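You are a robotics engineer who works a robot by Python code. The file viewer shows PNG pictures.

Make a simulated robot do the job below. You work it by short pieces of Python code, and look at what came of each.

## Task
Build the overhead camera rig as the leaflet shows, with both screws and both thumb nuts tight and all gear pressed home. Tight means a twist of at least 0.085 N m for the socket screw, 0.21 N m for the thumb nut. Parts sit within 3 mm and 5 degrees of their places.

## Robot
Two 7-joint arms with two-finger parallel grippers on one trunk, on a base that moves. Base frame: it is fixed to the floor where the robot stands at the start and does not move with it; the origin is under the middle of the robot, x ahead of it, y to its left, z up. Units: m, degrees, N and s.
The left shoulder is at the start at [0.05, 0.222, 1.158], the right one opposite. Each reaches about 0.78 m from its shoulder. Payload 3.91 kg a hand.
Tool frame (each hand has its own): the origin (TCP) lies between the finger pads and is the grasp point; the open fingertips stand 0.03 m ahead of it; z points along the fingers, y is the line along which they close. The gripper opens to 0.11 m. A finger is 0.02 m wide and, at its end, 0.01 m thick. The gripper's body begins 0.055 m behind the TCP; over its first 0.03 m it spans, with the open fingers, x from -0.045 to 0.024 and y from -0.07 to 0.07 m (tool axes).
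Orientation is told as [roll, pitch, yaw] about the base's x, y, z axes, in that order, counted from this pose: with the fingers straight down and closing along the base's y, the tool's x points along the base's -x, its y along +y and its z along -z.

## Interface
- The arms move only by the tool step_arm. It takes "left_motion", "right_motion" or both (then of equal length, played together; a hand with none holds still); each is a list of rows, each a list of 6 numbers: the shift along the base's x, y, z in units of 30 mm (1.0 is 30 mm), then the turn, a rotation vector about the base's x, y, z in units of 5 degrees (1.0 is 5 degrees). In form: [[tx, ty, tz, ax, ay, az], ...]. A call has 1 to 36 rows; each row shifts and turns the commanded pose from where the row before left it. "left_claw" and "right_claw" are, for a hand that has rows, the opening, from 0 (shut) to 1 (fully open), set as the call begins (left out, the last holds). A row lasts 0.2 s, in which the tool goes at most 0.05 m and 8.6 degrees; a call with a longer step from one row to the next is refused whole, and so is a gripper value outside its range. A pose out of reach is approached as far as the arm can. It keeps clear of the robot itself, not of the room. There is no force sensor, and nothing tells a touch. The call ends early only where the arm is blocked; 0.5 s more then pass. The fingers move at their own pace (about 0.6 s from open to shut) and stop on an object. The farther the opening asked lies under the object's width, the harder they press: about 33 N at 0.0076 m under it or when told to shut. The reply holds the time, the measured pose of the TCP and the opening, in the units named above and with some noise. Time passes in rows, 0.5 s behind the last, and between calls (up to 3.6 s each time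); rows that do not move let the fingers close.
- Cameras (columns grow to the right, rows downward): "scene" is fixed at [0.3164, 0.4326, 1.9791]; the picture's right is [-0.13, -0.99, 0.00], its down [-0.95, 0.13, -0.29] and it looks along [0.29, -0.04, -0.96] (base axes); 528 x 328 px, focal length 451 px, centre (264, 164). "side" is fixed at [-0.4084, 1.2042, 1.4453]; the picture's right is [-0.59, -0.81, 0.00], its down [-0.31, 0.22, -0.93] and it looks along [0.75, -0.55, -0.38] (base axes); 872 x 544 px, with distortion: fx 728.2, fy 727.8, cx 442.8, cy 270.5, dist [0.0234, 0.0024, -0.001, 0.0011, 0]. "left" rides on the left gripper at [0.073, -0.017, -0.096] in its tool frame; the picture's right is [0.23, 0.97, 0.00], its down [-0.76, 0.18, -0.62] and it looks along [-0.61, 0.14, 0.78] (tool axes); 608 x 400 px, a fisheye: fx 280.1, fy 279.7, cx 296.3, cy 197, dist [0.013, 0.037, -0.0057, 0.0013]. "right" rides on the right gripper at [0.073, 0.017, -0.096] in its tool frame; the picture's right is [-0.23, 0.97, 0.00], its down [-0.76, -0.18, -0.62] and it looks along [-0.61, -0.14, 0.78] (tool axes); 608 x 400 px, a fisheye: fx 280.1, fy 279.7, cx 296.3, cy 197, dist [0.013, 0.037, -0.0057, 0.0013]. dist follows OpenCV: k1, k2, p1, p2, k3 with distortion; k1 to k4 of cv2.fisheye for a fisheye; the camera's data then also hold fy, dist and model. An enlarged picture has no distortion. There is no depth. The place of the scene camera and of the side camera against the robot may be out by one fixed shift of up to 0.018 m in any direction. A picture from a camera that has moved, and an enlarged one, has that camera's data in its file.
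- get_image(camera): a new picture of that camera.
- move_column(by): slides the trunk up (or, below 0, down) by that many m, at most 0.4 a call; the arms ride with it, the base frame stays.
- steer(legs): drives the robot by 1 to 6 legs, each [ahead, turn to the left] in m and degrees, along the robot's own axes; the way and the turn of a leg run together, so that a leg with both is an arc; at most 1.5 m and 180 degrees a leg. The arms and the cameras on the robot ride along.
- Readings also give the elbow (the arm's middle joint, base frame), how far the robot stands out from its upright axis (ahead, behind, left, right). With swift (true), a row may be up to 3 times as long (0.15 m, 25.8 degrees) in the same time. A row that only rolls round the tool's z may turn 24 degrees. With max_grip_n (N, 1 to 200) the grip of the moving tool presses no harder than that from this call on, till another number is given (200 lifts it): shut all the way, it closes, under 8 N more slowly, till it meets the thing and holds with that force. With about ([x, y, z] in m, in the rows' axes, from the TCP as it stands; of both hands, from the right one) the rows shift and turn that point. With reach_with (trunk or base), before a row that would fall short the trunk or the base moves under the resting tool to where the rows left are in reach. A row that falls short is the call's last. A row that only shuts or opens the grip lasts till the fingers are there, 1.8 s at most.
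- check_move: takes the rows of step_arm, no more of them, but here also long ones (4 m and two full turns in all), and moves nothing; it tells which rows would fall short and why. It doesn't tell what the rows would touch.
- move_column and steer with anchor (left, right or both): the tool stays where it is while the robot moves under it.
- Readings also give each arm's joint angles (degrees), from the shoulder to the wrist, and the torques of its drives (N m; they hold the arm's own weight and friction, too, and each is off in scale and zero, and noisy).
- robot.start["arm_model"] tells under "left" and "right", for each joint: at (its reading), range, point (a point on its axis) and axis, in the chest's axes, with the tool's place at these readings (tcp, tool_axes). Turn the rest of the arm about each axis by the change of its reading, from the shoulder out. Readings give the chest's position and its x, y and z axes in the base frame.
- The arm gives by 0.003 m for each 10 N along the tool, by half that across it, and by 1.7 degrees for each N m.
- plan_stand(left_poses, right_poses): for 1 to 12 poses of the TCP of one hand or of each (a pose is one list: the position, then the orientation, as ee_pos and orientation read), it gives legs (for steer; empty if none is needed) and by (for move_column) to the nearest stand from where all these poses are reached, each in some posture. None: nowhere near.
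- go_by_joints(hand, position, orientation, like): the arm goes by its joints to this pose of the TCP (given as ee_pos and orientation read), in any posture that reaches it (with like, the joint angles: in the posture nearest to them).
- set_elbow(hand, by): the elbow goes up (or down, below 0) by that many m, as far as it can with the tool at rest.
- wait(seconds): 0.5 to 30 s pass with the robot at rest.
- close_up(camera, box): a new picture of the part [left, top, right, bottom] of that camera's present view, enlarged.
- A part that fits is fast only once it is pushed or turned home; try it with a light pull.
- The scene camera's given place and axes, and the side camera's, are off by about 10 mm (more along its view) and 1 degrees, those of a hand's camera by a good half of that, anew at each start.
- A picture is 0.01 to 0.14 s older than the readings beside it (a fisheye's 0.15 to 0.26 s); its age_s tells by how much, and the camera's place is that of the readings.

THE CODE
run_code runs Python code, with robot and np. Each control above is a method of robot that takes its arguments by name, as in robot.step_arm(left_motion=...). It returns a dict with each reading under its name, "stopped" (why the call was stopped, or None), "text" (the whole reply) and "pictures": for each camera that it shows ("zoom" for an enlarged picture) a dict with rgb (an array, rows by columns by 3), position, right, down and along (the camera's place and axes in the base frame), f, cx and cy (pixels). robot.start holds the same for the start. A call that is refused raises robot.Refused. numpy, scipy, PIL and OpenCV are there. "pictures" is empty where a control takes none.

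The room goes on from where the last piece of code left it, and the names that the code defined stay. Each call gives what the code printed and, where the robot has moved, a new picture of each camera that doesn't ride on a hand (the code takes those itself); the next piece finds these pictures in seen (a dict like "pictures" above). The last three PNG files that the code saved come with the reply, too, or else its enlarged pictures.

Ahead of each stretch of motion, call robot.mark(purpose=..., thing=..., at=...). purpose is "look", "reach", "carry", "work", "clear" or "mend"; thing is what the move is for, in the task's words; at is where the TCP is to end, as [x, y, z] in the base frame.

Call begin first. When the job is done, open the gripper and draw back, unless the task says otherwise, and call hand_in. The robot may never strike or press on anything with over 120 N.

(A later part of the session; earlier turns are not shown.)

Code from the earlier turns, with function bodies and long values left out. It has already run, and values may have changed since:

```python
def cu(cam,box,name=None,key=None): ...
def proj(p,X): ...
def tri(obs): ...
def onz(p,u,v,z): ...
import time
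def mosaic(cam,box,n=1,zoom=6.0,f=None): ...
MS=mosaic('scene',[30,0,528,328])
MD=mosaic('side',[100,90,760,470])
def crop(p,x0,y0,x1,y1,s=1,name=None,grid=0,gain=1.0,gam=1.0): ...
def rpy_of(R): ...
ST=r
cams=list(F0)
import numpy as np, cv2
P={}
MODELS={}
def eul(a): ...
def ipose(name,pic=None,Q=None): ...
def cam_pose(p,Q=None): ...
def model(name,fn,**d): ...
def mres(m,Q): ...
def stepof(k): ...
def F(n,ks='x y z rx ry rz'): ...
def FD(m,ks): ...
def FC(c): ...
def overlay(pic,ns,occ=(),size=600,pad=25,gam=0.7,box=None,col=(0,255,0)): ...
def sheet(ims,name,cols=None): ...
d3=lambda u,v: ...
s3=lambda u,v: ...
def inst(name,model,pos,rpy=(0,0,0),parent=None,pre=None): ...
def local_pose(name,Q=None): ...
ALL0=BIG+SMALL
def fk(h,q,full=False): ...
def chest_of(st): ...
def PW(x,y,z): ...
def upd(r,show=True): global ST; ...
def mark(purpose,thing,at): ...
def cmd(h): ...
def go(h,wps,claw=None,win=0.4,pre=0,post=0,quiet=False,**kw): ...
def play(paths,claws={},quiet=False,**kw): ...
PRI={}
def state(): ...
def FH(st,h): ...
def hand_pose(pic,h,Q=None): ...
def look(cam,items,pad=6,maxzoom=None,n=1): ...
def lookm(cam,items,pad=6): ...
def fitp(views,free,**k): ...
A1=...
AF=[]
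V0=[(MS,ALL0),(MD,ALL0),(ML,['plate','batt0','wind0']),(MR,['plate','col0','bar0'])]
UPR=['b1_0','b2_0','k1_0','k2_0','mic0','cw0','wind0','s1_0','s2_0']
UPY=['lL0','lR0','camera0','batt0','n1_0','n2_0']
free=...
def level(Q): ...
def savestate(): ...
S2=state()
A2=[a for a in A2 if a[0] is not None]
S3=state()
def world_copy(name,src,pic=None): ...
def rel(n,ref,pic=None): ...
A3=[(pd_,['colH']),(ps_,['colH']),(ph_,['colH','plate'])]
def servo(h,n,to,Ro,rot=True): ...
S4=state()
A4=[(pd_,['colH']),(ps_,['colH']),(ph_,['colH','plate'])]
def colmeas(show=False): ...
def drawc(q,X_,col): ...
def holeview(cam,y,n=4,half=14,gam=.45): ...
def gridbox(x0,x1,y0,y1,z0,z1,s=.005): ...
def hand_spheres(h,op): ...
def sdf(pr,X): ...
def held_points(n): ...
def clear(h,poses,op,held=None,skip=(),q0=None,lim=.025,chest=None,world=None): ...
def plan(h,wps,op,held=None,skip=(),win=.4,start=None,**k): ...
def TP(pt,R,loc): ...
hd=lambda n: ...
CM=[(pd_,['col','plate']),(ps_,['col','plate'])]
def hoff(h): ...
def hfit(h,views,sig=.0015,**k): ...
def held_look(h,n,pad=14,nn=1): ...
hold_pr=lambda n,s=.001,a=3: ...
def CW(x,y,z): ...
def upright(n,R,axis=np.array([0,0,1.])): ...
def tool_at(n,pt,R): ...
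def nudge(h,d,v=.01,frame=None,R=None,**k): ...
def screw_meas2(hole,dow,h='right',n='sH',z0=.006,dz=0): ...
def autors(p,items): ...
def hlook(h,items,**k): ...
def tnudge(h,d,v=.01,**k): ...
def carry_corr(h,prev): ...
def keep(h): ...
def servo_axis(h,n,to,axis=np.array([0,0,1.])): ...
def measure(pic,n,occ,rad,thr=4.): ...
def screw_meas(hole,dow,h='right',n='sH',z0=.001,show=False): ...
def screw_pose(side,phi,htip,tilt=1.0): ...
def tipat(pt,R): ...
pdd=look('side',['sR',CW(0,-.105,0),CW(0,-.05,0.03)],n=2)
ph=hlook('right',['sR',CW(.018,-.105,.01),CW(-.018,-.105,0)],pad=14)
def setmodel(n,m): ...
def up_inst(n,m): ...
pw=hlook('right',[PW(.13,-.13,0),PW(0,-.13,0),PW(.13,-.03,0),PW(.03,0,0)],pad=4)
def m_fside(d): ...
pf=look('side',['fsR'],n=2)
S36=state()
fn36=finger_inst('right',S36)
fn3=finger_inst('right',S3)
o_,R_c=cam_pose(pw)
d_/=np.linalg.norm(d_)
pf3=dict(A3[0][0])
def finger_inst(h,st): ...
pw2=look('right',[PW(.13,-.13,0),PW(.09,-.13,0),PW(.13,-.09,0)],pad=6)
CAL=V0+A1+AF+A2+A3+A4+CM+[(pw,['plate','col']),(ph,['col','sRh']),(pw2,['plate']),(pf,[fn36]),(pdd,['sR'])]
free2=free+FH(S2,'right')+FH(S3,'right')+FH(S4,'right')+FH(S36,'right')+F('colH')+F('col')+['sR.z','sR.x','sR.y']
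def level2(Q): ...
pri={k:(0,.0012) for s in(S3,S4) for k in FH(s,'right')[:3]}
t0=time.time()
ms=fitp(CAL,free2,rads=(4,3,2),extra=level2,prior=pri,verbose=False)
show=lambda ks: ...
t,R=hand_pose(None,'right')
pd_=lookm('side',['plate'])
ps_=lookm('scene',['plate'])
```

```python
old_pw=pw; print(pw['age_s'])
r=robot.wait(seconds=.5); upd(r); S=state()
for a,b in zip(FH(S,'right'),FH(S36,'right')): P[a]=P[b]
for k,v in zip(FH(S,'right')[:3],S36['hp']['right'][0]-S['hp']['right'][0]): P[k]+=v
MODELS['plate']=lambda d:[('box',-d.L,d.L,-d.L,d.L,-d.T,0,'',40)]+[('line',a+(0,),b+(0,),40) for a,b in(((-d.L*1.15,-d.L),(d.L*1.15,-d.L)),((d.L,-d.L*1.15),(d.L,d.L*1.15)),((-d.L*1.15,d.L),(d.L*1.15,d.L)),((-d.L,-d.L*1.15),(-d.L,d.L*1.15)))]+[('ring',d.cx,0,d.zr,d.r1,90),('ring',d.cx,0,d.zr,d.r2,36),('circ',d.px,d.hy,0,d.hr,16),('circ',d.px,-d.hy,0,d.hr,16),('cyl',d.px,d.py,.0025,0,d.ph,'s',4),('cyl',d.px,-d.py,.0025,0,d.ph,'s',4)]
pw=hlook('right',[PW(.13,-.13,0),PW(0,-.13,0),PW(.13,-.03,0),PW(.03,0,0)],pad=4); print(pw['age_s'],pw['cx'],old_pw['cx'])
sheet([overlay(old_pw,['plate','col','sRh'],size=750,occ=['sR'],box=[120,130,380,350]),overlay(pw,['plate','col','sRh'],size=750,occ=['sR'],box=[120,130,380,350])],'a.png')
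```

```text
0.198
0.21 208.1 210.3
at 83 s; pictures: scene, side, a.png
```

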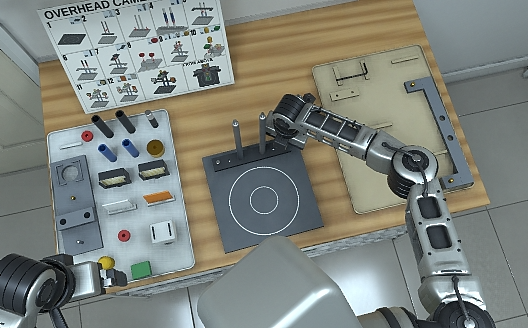

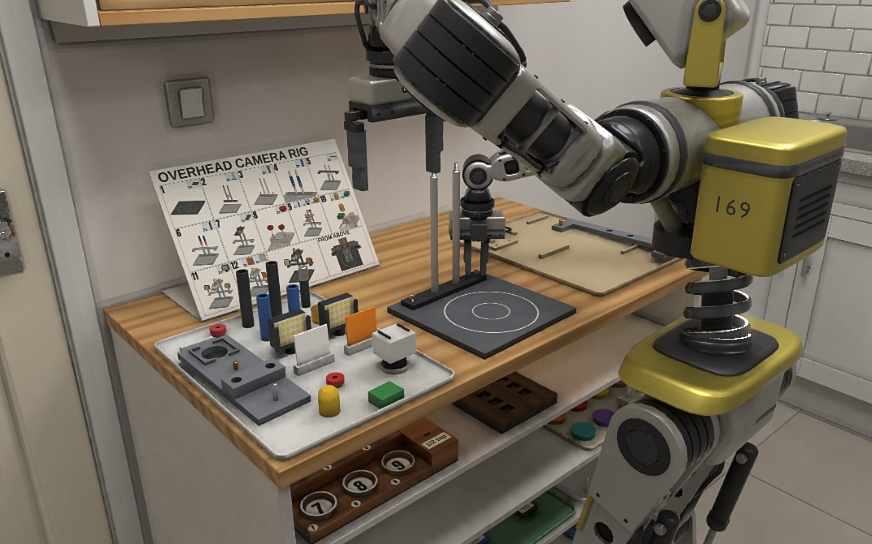

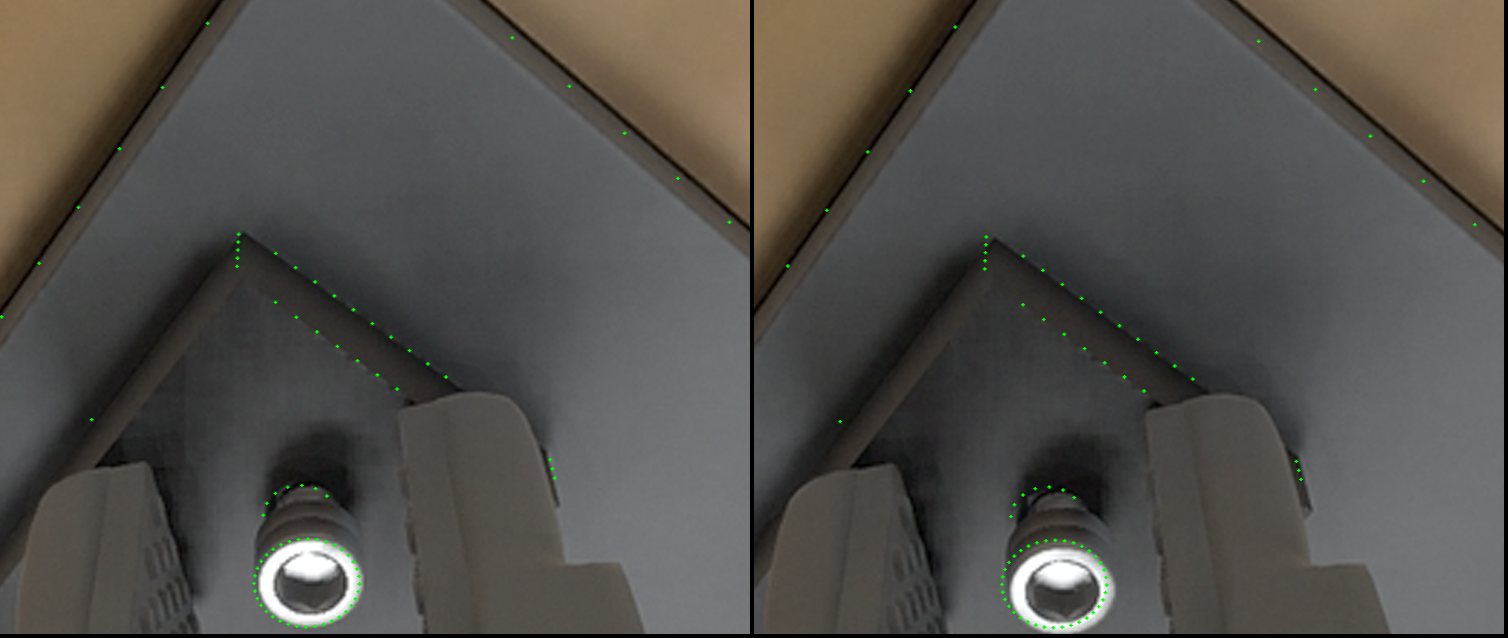

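```python
PY=P['plate.rz']; RP=ipose('plate')[1]; ZT=float(np.mean([P[n+'.z'] for n in UPR+UPY]))
def roll_poses(h,deg,step=24.,start=None):
    t,R=start or cmd(h); n=int(np.ceil(abs(deg)/step)); 
    return [(t.copy(),R@eul((0,0,deg*(i+1)/n))) for i in range(n)]   # about the tool's z: positive is clockwise from above
def shift_pose(h,d): t,R=cmd(h); return (t+np.array(d),R)
def screw_state(h,n,img=None):
    pdd=look('side',[n],n=2); t=ipose(n)[0].copy()
    fitp([(pdd,[n])],F(n,'x y z'),rads=(-5,2),prior={n+'.x':(t[0],.0002),n+'.y':(t[1],.0002)},verbose=False)
    z=(ipose(n)[0][2]-P['plate.z'])*1000
    if img is not None: img.append(overlay(pdd,[n],size=260,pad=30))
    return z
mark('work','socket screw',cmd('right')[0])
go('right',[],claw=0.0,post=1,quiet=True); print('grip',ST['right_opening'],ST['right_joint torques'])
p0=shift_pose('right',[0,0,-.0008])
play({'right':[p0]+roll_poses('right',100,20,start=p0)+[roll_poses('right',100,20,start=p0)[-1]]})
ph=hlook('right',['sR'],pad=20); S=state()
sheet([ph['rgb'][::2,::2],look('side',['sR'])['rgb'][::2,::2]],'a.png')
```

```text
grip 0.0083 [15.65, -1.23, 5.01, 0.71, 0.02, 0.5, -0.01]
t=85.5 right [0.6934, 0.3111, 0.8737] [0.9, -0.2, 48.2] op=0.0083 q=[71.1, 13.8, -88.4, 57.4, 76.7, -77.5, 3.1] tq=[15.6, -1.56, 5.52, 0.65, -0.5, 1.38, 0.02] chest=[0.1478, 0.3353, 1.2223]
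   meas-cmd mm [-3.81 -0.8  -1.16] deg [-0.24  0.4   0.14]
at 85 s; pictures: scene, side, a.png
```

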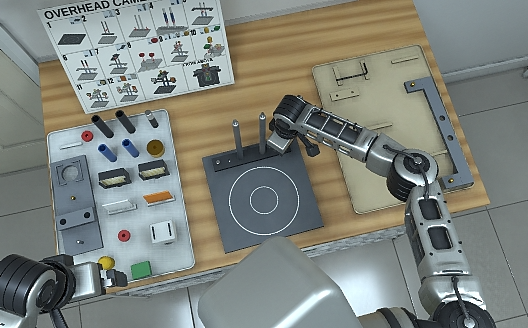

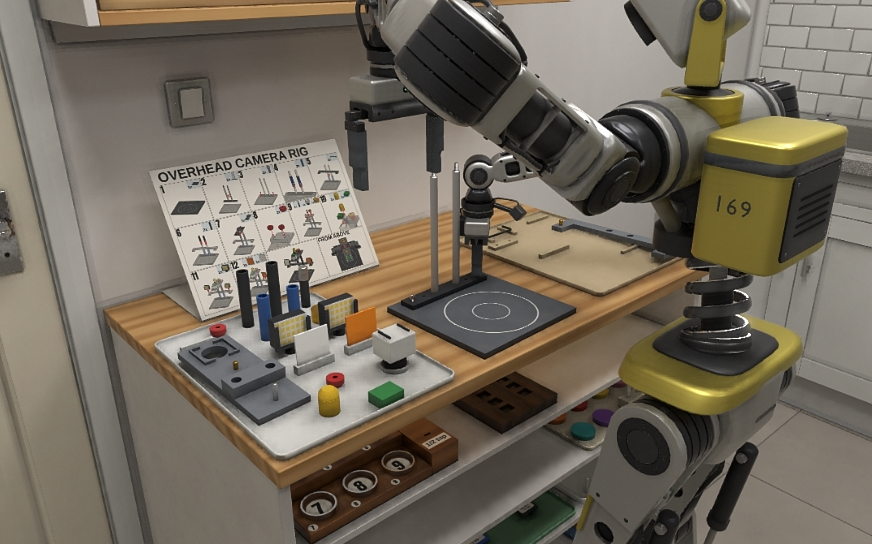

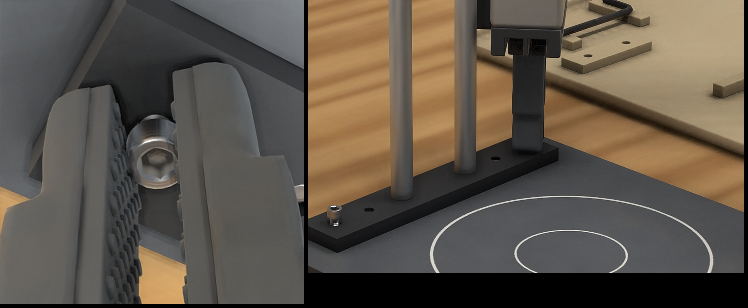

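```python
def head_in_tool(h,n,zhead=None):
    """head top centre in the tool frame, from the hand picture, taking its height as known"""
    S=state(); p=hlook(h,[n],pad=14); t,R=hand_pose(None,h)
    inst('tmp','shead',(ipose(n)[0]-t)@R,parent=h,pre=R.T)
    fitp([(p,['tmp'])],F('tmp','x y'),rads=(-9,2,1),verbose=False)
    tl,Rl=local_pose('tmp'); return (tl+Rl[:,2]*.022)*1000,p
p1=shift_pose('right',[0,0,.0008]); rp=roll_poses('right',-100,24,start=p1)
play({'right':[cmd('right'),p1]+rp+rp[-1:]},{'right':.019})
ims=[]; z=screw_state('right','sR',ims); e,p=head_in_tool('right','sR'); print('z',z,'head',e)
ims.append(overlay(p,['tmp'],size=300,pad=60)); sheet(ims,'a.png')
```

```text
t=87.7 right [0.6961, 0.3112, 0.8751] [-0.5, -0.8, 148.1] op=0.0193 q=[73.6, 13.7, -92.8, 57.1, 80.8, -75.5, -96.7] tq=[15.07, 0.17, 4.46, 0.88, -0.07, 0.03, 0.03] chest=[0.1492, 0.3371, 1.222]
   meas-cmd mm [-1.11 -0.7  -0.56] deg [-0.14  0.27  0.03]
z -0.7085262551191907 head [-2.7048  0.1944 23.6826]
at 88 s; pictures: scene, side, a.png
```

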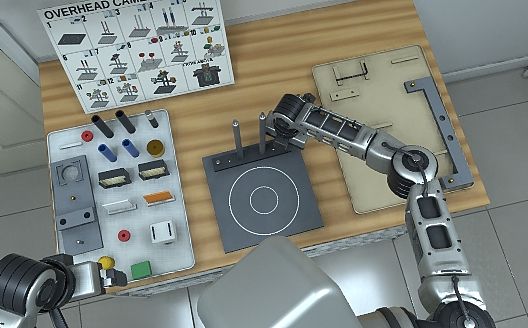

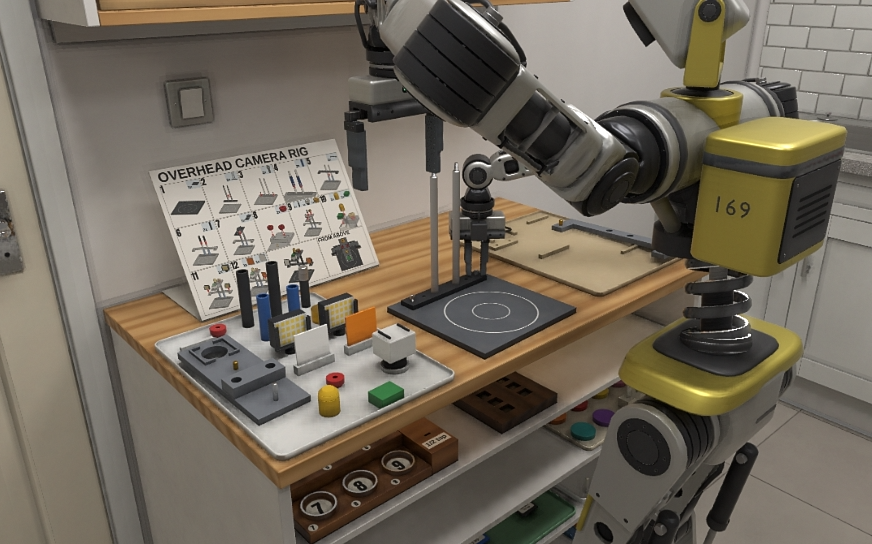

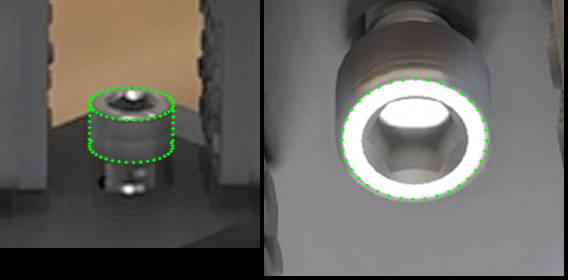

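```python
def scr_center(h,n,img=None):
    S=state(); fn=finger_inst(h,S); pf=look('side',[fn,n],n=2); pf['nogrip']=True; p=hlook(h,[n],pad=14); inst(n+'h','shead',(0,0,0),parent=n)
    fitp([(p,[n+'h'])],FH(S,h)[:3],rads=(-9,2),prior={k:(0,.0015) for k in FH(S,h)[:3]},verbose=False)
    fitp([(p,[n+'h']),(pf,[fn])],FH(S,h)[:3],rads=(-7,2,1.5),prior={k:(0,.0015) for k in FH(S,h)[:3]},verbose=False)
    t,R=hand_pose(None,h); e=(ipose(n)[0]+[0,0,.019]-t)@R*1000; tip=((t+R[:,2]*.03)[2]-P['plate.z']-.0103)*1000
    print('head in tool',np.round(e,2),'tip over foot %.2f'%tip,'hand-cmd',np.round(hoff(h)*1000,2))
    if img is not None: img+=[overlay(pf,[fn,n],size=350,pad=20),overlay(p,[n+'h'],size=250,pad=40)]
    return e,tip
ims=[]; e,tip=scr_center('right','sR',ims); sheet(ims,'a.png')
```

```text
head in tool [-1.58  0.45 25.04] tip over foot 3.01 hand-cmd [ 0.22 -0.68 -2.21]
at 88 s; pictures: a.png
```

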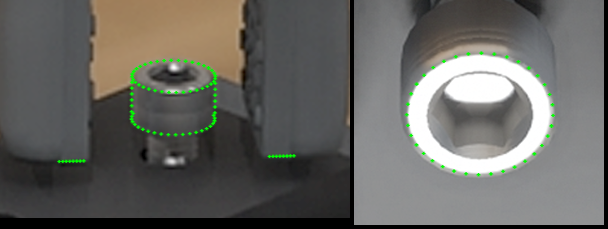

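```python
def stroke(h,deg,op,pre=None,step=20.,back=True,rest=False,**kw):
    first=[cmd(h)] if pre is None else [cmd(h)]
    play({h:first+roll_poses(h,deg,step)},{h:0.0},quiet=True,**kw); tq=ST[h+'_joint torques']; g=ST[h+'_opening']
    if ST.get('stopped'): raise RuntimeError('stopped')
    if back:
        rp=roll_poses(h,-deg,24.); play({h:[cmd(h)]+rp+(rp[-1:] if rest else [])},{h:op},quiet=True)
        if ST.get('stopped'): raise RuntimeError('stopped')
    return tq,g
tnudge('right',(-1.4,.7,.5),quiet=True)
for i in range(8):
    tq,g=stroke('right',100,.019,rest=(i==7)); print(i,g,tq,ST['t'])
    if abs(tq[6])>.1: break
ims=[]; print('z',screw_state('right','sR')); e,tip=scr_center('right','sR',ims); sheet(ims,'a.png')
```

```text
0 0.0092 [14.5, -0.7, 4.84, 0.64, 0.14, -0.07, 0.02] 92.4
1 0.0088 [15.88, -0.96, 5.1, 0.46, -0.24, 0.55, 0.03] 96.3
2 0.0086 [15.3, -0.17, 5.44, 1.12, 0.44, -0.28, -0.02] 100.2
3 0.0087 [15.92, -1.53, 5.52, 0.89, 0.24, 0.18, -0.06] 104.1
4 0.0086 [15.38, 0.22, 5.11, 0.71, -0.32, 0.45, 0.01] 107.9
5 0.0085 [17.39, -1.54, 5.67, 1.29, 0.25, 0.15, -0.03] 112.7
6 0.0088 [14.64, -1.34, 5.24, 1.6, 0.3, 0.53, 0.0] 116.5
7 0.0086 [12.43, 0.23, 3.5, 1.47, 0.35, -0.37, 0.03] 120.9
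z -3.00035994609138
head in tool [ 0.6   0.68 26.63] tip over foot 2.34 hand-cmd [-0.08  0.46 -2.39]
at 121 s; pictures: scene, side, a.png
```

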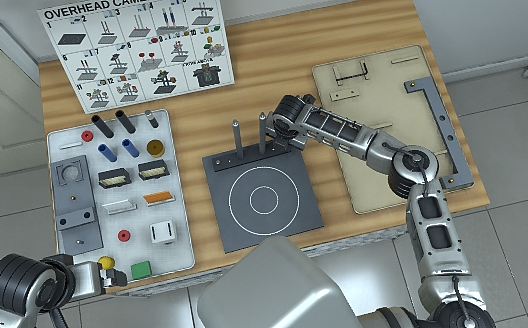

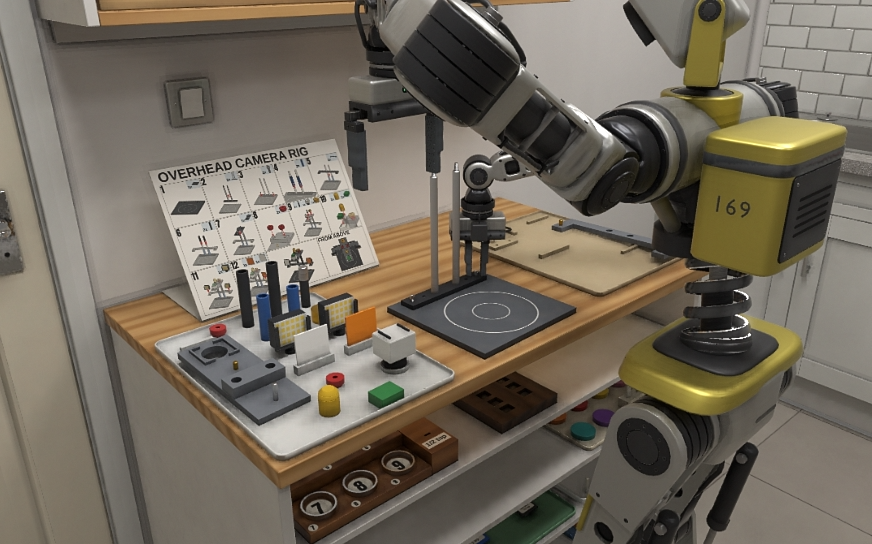

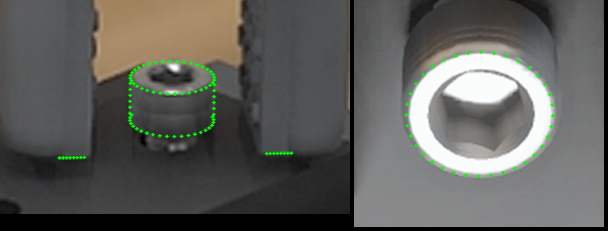

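```python
tnudge('right',(.3,.5,.7),quiet=True)
for i in range(8):
    tq,g=stroke('right',100,.019,rest=(i==7)); print(i,g,tq,ST['t'])
    if abs(tq[6])>.1: break
ims=[]; print('z',screw_state('right','sR')); e,tip=scr_center('right','sR',ims); sheet(ims,'a.png')
```

```text
0 0.0085 [16.92, 1.22, 5.46, 1.15, -0.13, -0.41, 0.01] 126.7
1 0.0089 [14.86, -1.68, 5.07, 1.29, 0.32, 0.37, 0.04] 130.5
2 0.0087 [14.8, -0.41, 4.92, 0.36, -0.05, -0.02, -0.06] 134.3
3 0.0086 [14.78, -0.27, 4.9, 0.47, 0.0, -0.11, -0.04] 138.1
4 0.0087 [13.79, 0.37, 3.54, 0.99, 0.05, 0.07, 0.05] 142.0
5 0.0086 [14.74, 0.02, 4.6, 0.35, -0.01, -0.21, 0.03] 145.8
6 0.0085 [17.4, 0.48, 5.73, 1.27, 0.04, -0.28, 0.04] 150.6
7 0.0087 [15.18, -0.24, 5.07, 0.11, -0.28, 0.53, 0.02] 154.5
z -5.16338517245285
head in tool [-0.7   0.56 28.62] tip over foot 2.15 hand-cmd [ 1.    0.25 -1.87]
at 155 s; pictures: scene, side, a.png
```

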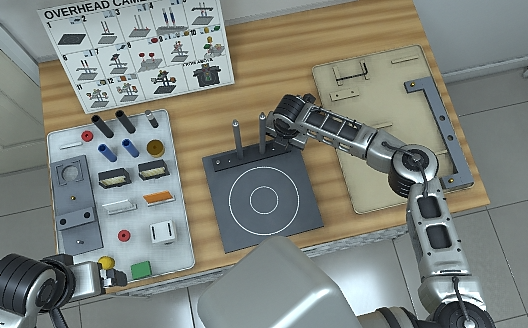

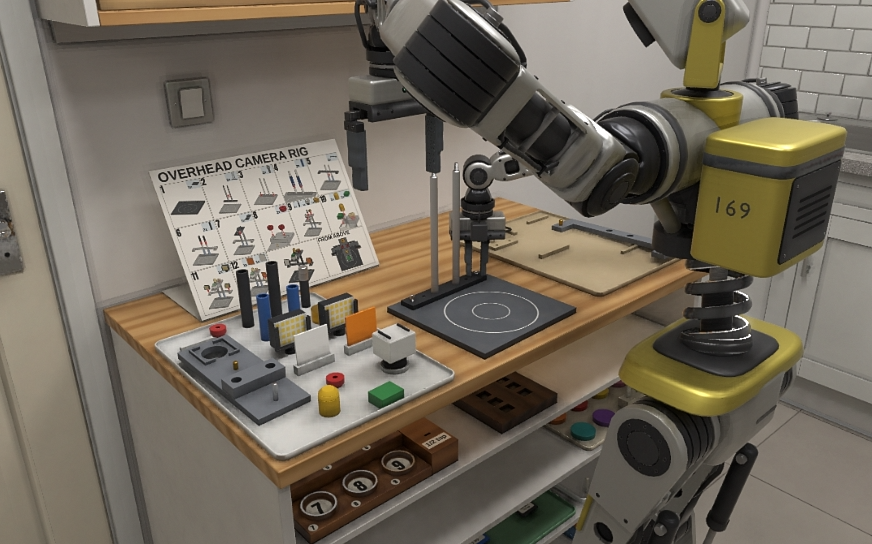

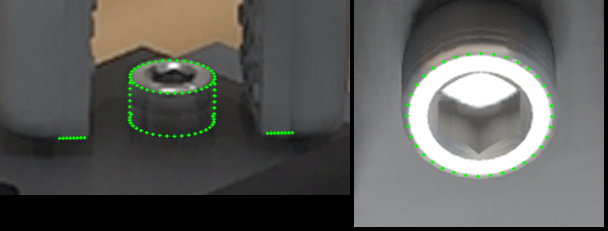

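```python
def rollback(h,deg,op,rest=False,shift=None):
    p=cmd(h); rp=roll_poses(h,-deg,24.); seq=[p]+rp
    if shift is not None: seq.append((rp[-1][0]+np.array(shift),rp[-1][1]))
    if rest: seq.append(seq[-1])
    play({h:seq},{h:op},quiet=True)
tnudge('right',(0,.3,.6),quiet=True)
for i in range(4):
    tq,g=stroke('right',100,.019,back=False); print(i,g,tq,ST['t'],ST['right_orientation'])
    if abs(tq[6])>.085: break
    rollback('right',100,.019)
ph=hlook('right',['sR'],pad=20); sheet([ph['rgb'][::2,::2]],'a.png')
```

```text
0 0.0089 [14.3, -1.43, 5.07, 1.09, 0.25, 0.3, -0.05] 157.3 [0.6, -0.4, 48.1]
1 0.0083 [13.4, 0.77, 3.75, 0.65, -0.07, -0.05, 0.05] 161.1 [0.6, -0.9, 48.1]
2 0.0084 [14.4, 0.43, 4.56, 0.77, 0.09, 0.02, 0.04] 164.9 [0.6, -0.8, 48.4]
3 0.0086 [13.68, -0.31, 4.46, 1.45, 0.38, -0.17, 0.03] 169.1 [0.8, -0.4, 47.8]
at 171 s; pictures: scene, side, a.png
```

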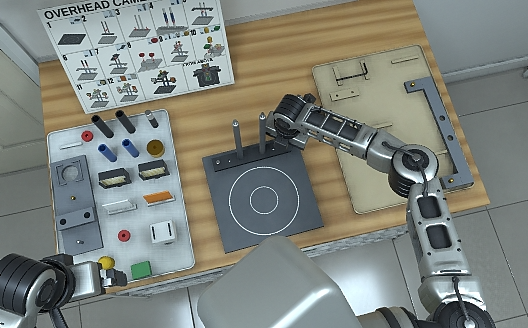

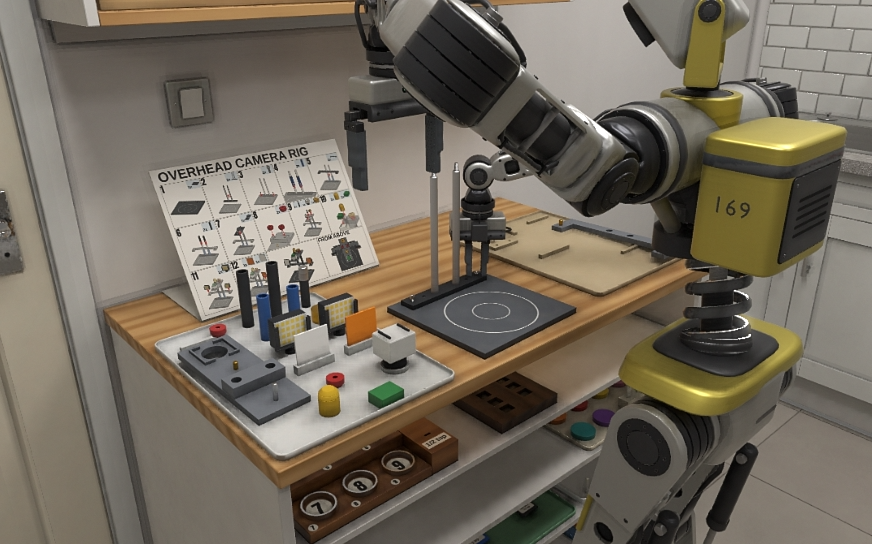

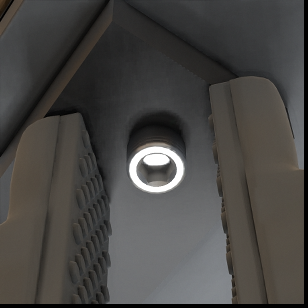

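```python
r=robot.wait(seconds=.5); upd(r)
ims=[]; print('z',screw_state('right','sR')); e,tip=scr_center('right','sR',ims)
p=look('side',['sR'],n=4); uv=proj(p,ipose('sR')[0]+[0,0,.019])[0]; ims.append(crop(p,uv[0]-40,uv[1]-30,uv[0]+40,uv[1]+30,6,gam=.5)['rgb'])
ph=hlook('right',['sR'],pad=5,n=3); ims.append(overlay(ph,['sR'],size=450,pad=30,gam=.5))
sheet(ims,'a.png')
```

```text
z -5.470368438663553
head in tool [-0.7  -0.21 27.94] tip over foot 1.16 hand-cmd [ 0.75 -0.19 -2.26]
at 172 s; pictures: scene, side, a.png
```

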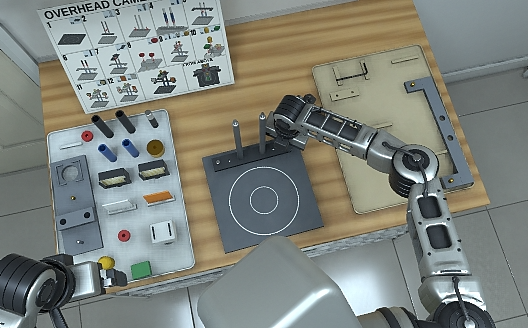

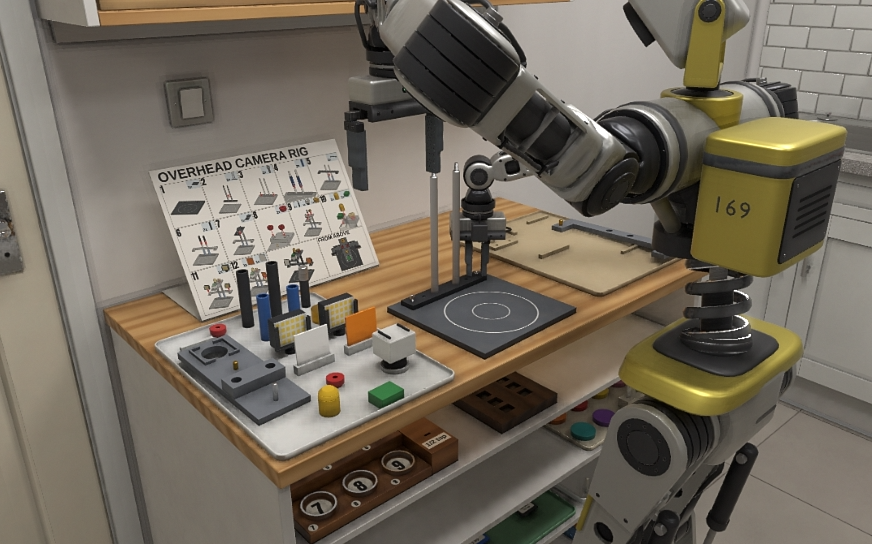

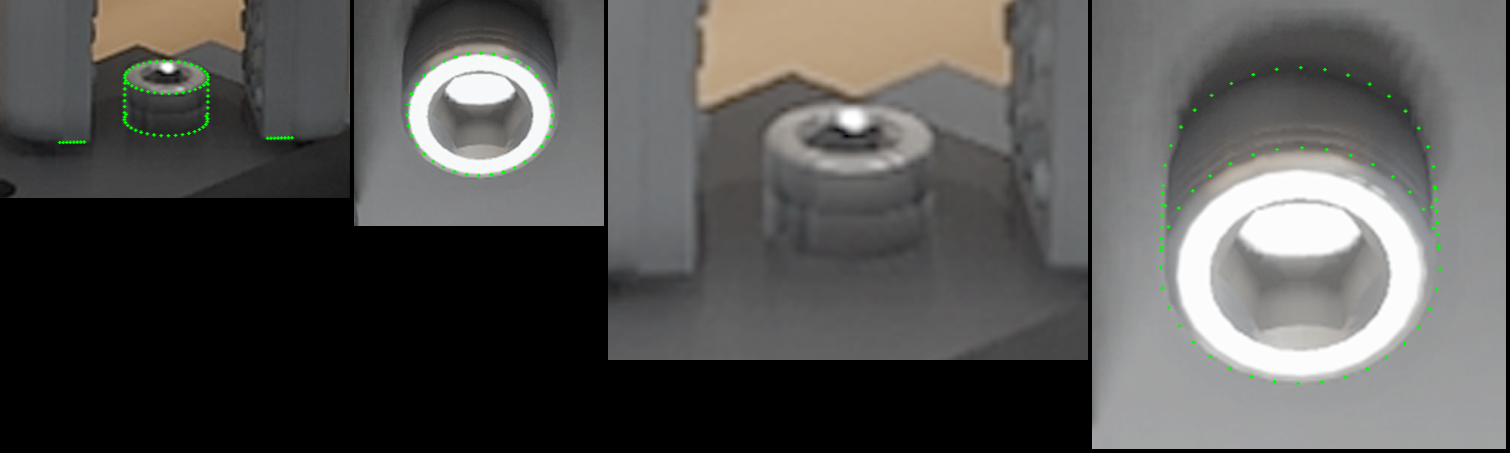

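```python
base=[]
for i in range(4): upd(robot.wait(seconds=.5)); base.append(ST['right_joint torques'][6])
print('open',base)
go('right',[],claw=0.0,post=2,quiet=True); print('grip',ST['right_opening'],ST['right_joint torques'][6])
for i in range(4):
    play({'right':roll_poses('right',24,24)},quiet=True); a=[ST['right_joint torques'][6]]; o=ST['right_orientation'][2]; q7=ST['right_joint angles'][6]
    if i in(0,3):
        for k in range(3): upd(robot.wait(seconds=.5)); a.append(ST['right_joint torques'][6])
    print(i,a,o,q7,ST['right_opening'],rpy_of(cmd('right')[1])[2])
ph=hlook('right',['sR'],pad=20); sheet([ph['rgb'][::2,::2]],'a.png')
```

```text
open [0.0, -0.01, 0.01, -0.01]
grip 0.0087 0.02
0 [-0.06, -0.01, -0.04, -0.03] 124.2 -72.4 0.0087 124.06763519071782
1 [0.08] 100.2 -48.6 0.0082 100.06450091798688
2 [0.04] 76.0 -24.4 0.0089 76.06116517048106
3 [0.06, -0.07, -0.09, -0.04] 51.9 0.0 0.0085 52.05983563446048
at 180 s; pictures: scene, side, a.png
```

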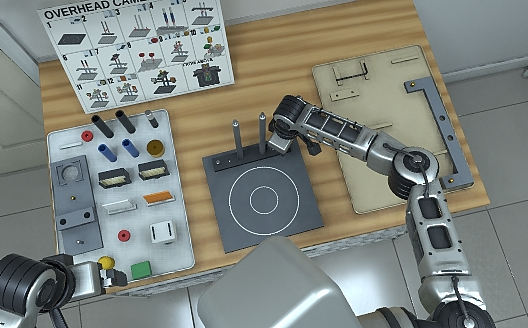

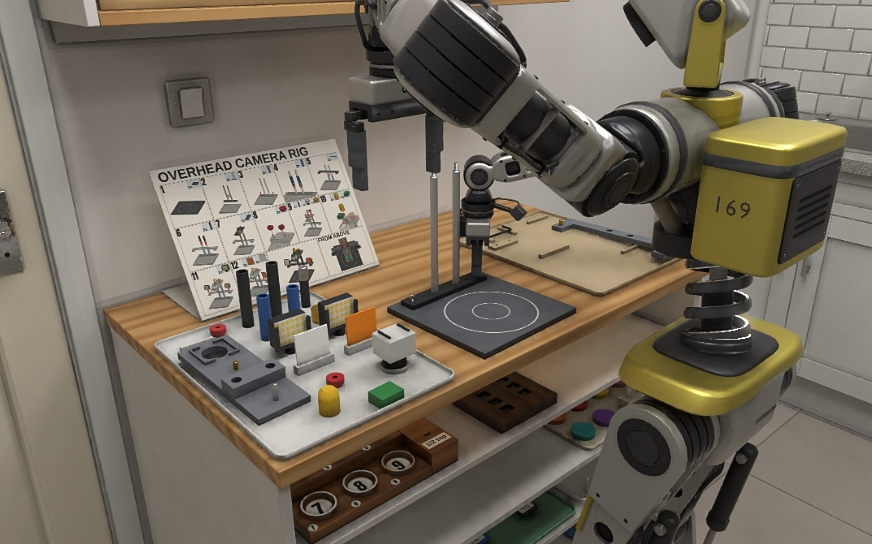

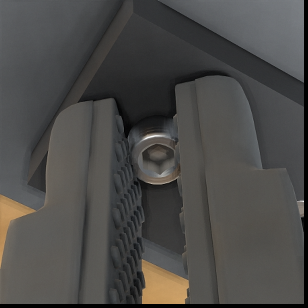

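```python
def jac(h,st=None):
    st=st or ST; c,C=chest_of(st); T,Rt,pts,axs=fk(h,st[h+'_joint angles'],True)
    return np.r_[C@np.cross(axs,T-pts).T,C@axs.T]
def wrench(h,tq0,tq=None,full=False):
    """force (and moment) that the tool puts on things, from the change of the drives' torques"""
    d=np.array(tq if tq is not None else ST[h+'_joint torques'])-np.array(tq0); J=jac(h); w=1/np.array([.5,.5,.4,.35,.12,.12,.04])
    A=(J.T if full else J[:3].T)*w[:,None]; return np.linalg.lstsq(A,d*w,rcond=None)[0]
def avg_tq(h,n=2):
    a=[ST[h+'_joint torques']]
    for i in range(n): upd(robot.wait(seconds=.5)); a.append(ST[h+'_joint torques'])
    return np.mean(a,0)
box=[270,125,350,205]
def shot(): return cu('right',box)['rgb']
def shift_px(a,b,r):
    g=lambda im:cv2.cvtColor(im,cv2.COLOR_RGB2GRAY).astype(np.float32)
    x0,y0,x1,y1=r; m=cv2.matchTemplate(g(b)[max(y0-30,0):y1+30,max(x0-30,0):x1+30],g(a)[y0:y1,x0:x1],cv2.TM_CCOEFF_NORMED); k=np.unravel_index(m.argmax(),m.shape); return k[1]-min(30,x0),k[0]-min(30,y0),round(float(m.max()),2)
tq0=np.array([14.9,-.3,4.9,.8,0,0,0]); print(wrench('right',tq0))
a=shot(); ims=[a]
nudge('right',(0,0,-5),v=.01,post=1,quiet=True); print(wrench('right',tq0),ST['right_joint torques'],ST['right_ee_pos']); ims.append(shot())
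upd(robot.wait(seconds=1.)); print(wrench('right',tq0),ST['right_joint torques'],ST['right_ee_pos']); ims.append(shot())
sheet([cv2.resize(i,(400,400)) for i in ims],'a.png')
```

```text
[ 1.095   0.4444 -0.3838]
[  0.9948   0.7254 -11.6934] [9.45, 0.32, 2.35, 0.41, -0.09, 0.21, 0.01] [0.6936, 0.3108, 0.8717]
[  0.4007   0.7609 -10.7491] [10.0, 0.46, 2.16, 0.65, 0.07, 0.19, 0.03] [0.6935, 0.3107, 0.8717]
at 182 s; pictures: scene, side, a.png
```

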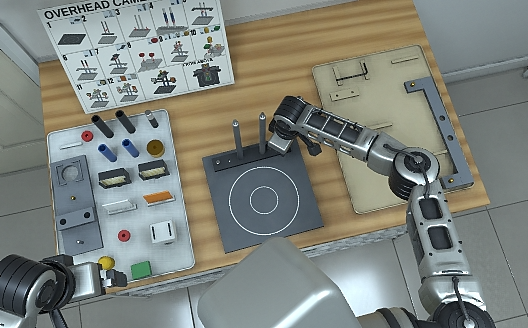

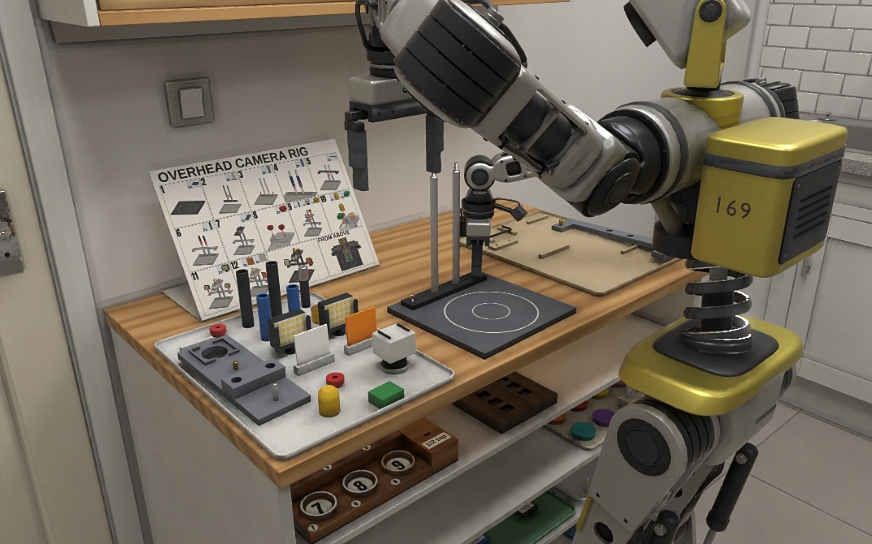

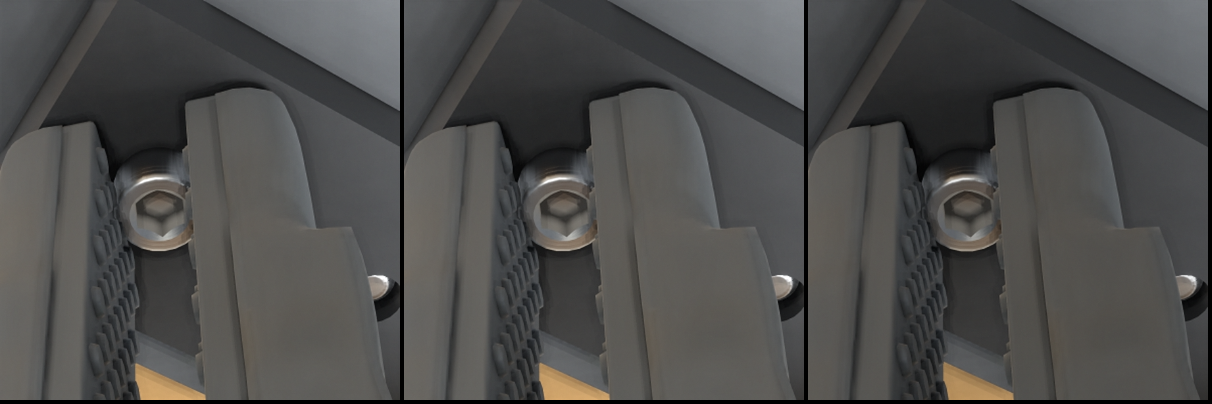

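```python
print(shift_px(ims[0],ims[2],(190,270,290,380)),shift_px(ims[1],ims[2],(190,270,290,380)),ims[0].shape)
nudge('right',(0,0,5.3),v=.02,post=1,quiet=True); print(wrench('right',tq0),ST['right_joint torques'])
for d in(.4,.4,.6,.6):
    play({'right':roll_poses('right',d,.2)},quiet=True); a=[ST['right_joint torques'][6]]; o=ST['right_orientation'][2]
    upd(robot.wait(seconds=.5)); a.append(ST['right_joint torques'][6]); print(d,a,o,ST['right_joint angles'][6],round(rpy_of(cmd('right')[1])[2],2))
sheet([cv2.resize(shot(),(300,300))],'a.png')
```

```text
(np.int64(0), np.int64(1), 0.98) (np.int64(0), np.int64(0), 0.99) (608, 608, 3)
[ 0.7387  0.2221 -3.1484] [13.8, -0.47, 4.07, 0.25, -0.06, 0.1, -0.09]
0.4 [0.01, -0.04] 52.0 -0.1 51.66
0.4 [0.01, 0.0] 51.5 0.5 51.26
0.6 [0.05, 0.04] 51.0 1.0 50.66
0.6 [0.09, 0.05] 50.1 1.7 50.06
at 188 s; pictures: scene, side, a.png
```

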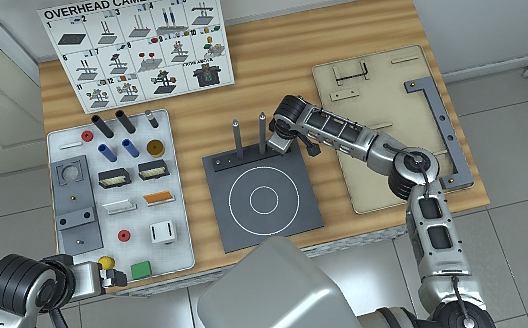

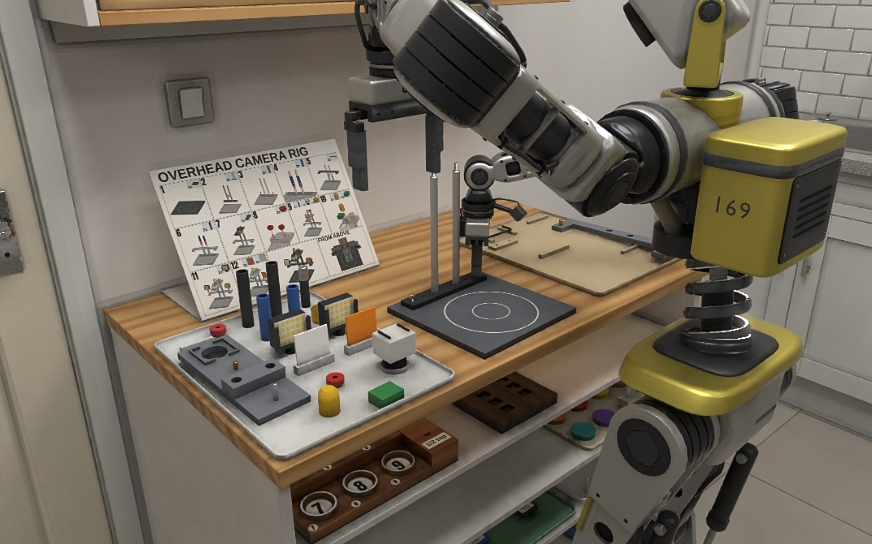

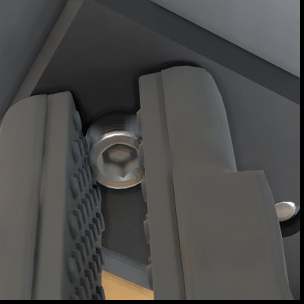

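```python
a0=shot()
for d in(1.,1.,1.5):
    play({'right':roll_poses('right',d,.25)},quiet=True); a=[ST['right_joint torques'][6]]; o=ST['right_orientation'][2]
    for k in range(2): upd(robot.wait(seconds=.5)); a.append(ST['right_joint torques'][6])
    print(d,a,o,ST['right_joint angles'][6],round(rpy_of(cmd('right')[1])[2],2),ST['right_opening'])
a1=shot(); sheet([a0[200:440,130:370].repeat(2,0).repeat(2,1),a1[200:440,130:370].repeat(2,0).repeat(2,1)],'a.png')
```

```text
1.0 [-0.07, -0.01, 0.06] 49.5 2.5 49.06 0.0085
1.0 [0.07, 0.03, 0.0] 48.3 3.6 48.06 0.0085
1.5 [0.09, 0.03, -0.03] 46.8 5.2 46.56 0.0085
at 194 s; pictures: scene, side, a.png
```

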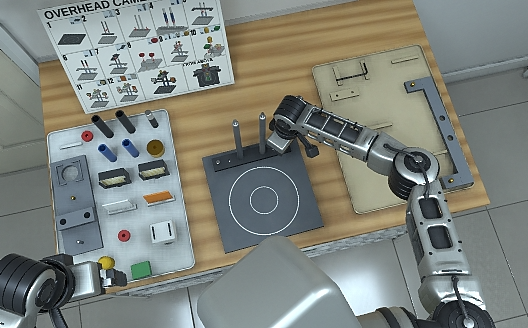

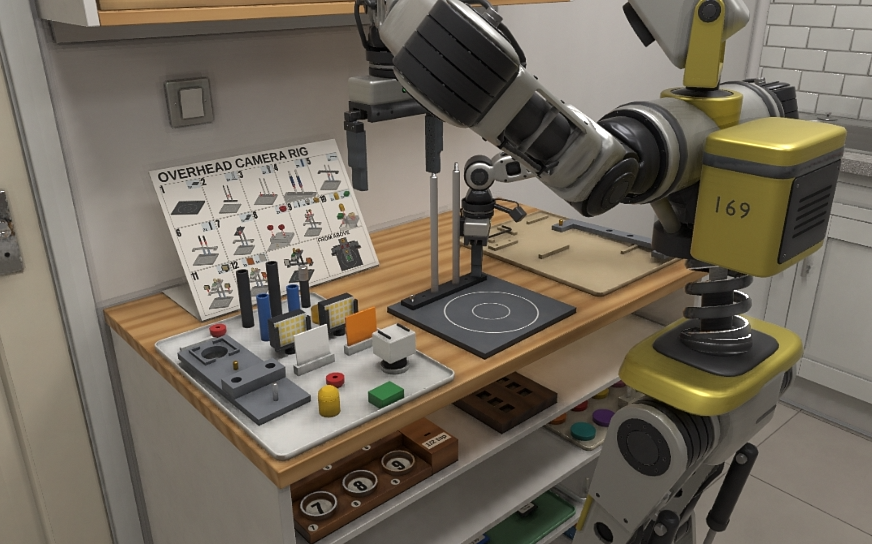

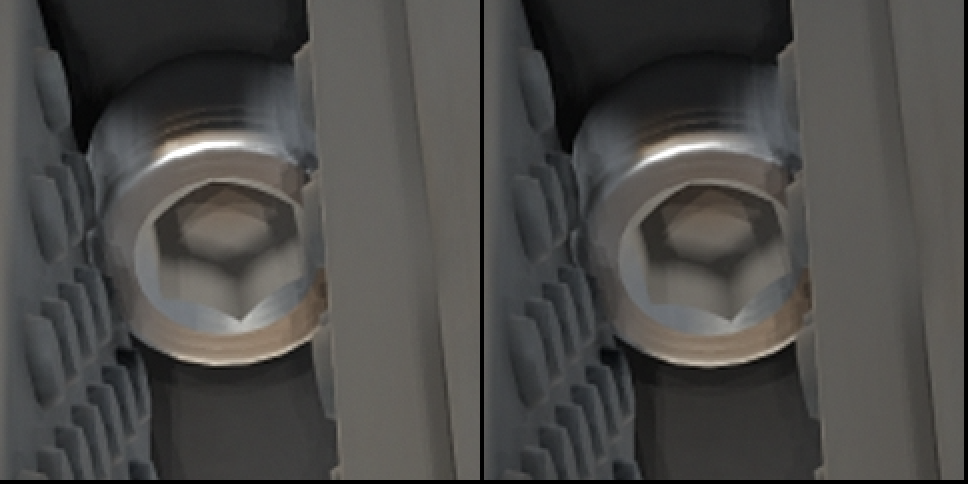

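```python
def hexring(af,z,n=4,ph=0.):
    R_=af/2/np.cos(np.pi/6); a=ph+np.arange(7)*np.pi/3
    return [('line',(R_*np.cos(a[i]),R_*np.sin(a[i]),z),(R_*np.cos(a[i+1]),R_*np.sin(a[i+1]),z),n) for i in range(6)]
# key axes: origin at the bend, x along the long arm, short arm along -z; flats face +-y
def m_key(d):
    a=d.af/2; c=a/np.cos(np.pi/6); pr=[('box',d.rb,d.L,-a,a,-c*.8,c*.8,''),('box',-c*.8,c*.8,-a,a,-d.S,-d.rb,'')]
    for k in range(6):
        s,t=c*np.cos(k*np.pi/3),c*np.sin(k*np.pi/3)
        pr+=[('line',(d.rb,t,s),(d.L,t,s),14),('line',(s,t,-d.rb),(s,t,-d.S),8)]
    pr+=[('line',(d.L,q[1][1],q[1][0]),(d.L,q[2][1],q[2][0]),3) for q in hexring(d.af,0)]+hexring(d.af,-d.S,3)
    return pr
model('key',m_key,af=.005,L=.082,S=.03,rb=.007)
pk1=mosaic('scene',[325,55,375,90],n=3); pk2=MD; pk1['st']=state()
A_=tri([d3(211,236),s3(161,242)])[0]; C_=tri([d3(308,166),s3(327,138)])[0]; print(A_,C_)
zk=.8325; A_=onz(MS,1680+160,240+242,zk); C_=onz(MS,1680+327,240+138,zk); A2_=onz(MS,1680+320,240+208,zk); print(A_,C_,A2_)
ex=(A_-A2_)/np.linalg.norm(A_-A2_); B_=A_+ex*((C_-A_)@ex); print('L',np.linalg.norm(A_-B_),'S',np.linalg.norm(C_-B_),'yaw',np.degrees(np.arctan2(ex[1],ex[0])))
ez=(B_-C_)/np.linalg.norm(B_-C_); inst('key0','key',B_,(0,0,0),pre=np.stack([ex,np.cross(ez,ex),ez],1)); P['key:L']=float(np.linalg.norm(A_-B_)); P['key:S']=float(np.linalg.norm(C_-B_))
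fitp([(MS,['key0']),(MD,['key0']),(pk1,['key0'])],F('key0')+FD('key','L S af'),rads=(3,2,1.5),prior={'key:af':(.005,.0003)})
print(ipose('key0'))
sheet([overlay(pk1,['key0'],size=750,pad=40),overlay(MD,['key0'],size=750,pad=40)],'a.png')
```

```text
[0.8743 0.139  0.8339] [0.9185 0.0509 0.8331]
[0.8747 0.1388 0.8325] [0.9188 0.0507 0.8325] [0.8829 0.0611 0.8325]
L 0.09219216017406541 S 0.03469426596798285 yaw 95.98401750845346
key0.x=885.08(0.24) key0.y=47.40(0.12) key0.z=831.94(0.26) key0.rx=0.65(0.29) key0.ry=-1.32(0.64) key0.rz=0.54(0.19) key:L=92.05(0.21) key:S=32.62(0.29) key:af=5.06(0.08)
   scene/key0 n=85/93 mad=0.19 side/key0 n=67/91 mad=0.32 scene/key0 n=83/93 mad=0.20
(array([0.8851, 0.0474, 0.8319]), array([[-0.1139,  0.023 , -0.9932],
       [ 0.9935,  0.0116, -0.1137],
       [ 0.0089, -0.9997, -0.0242]]))
at 194 s; pictures: a.png
```

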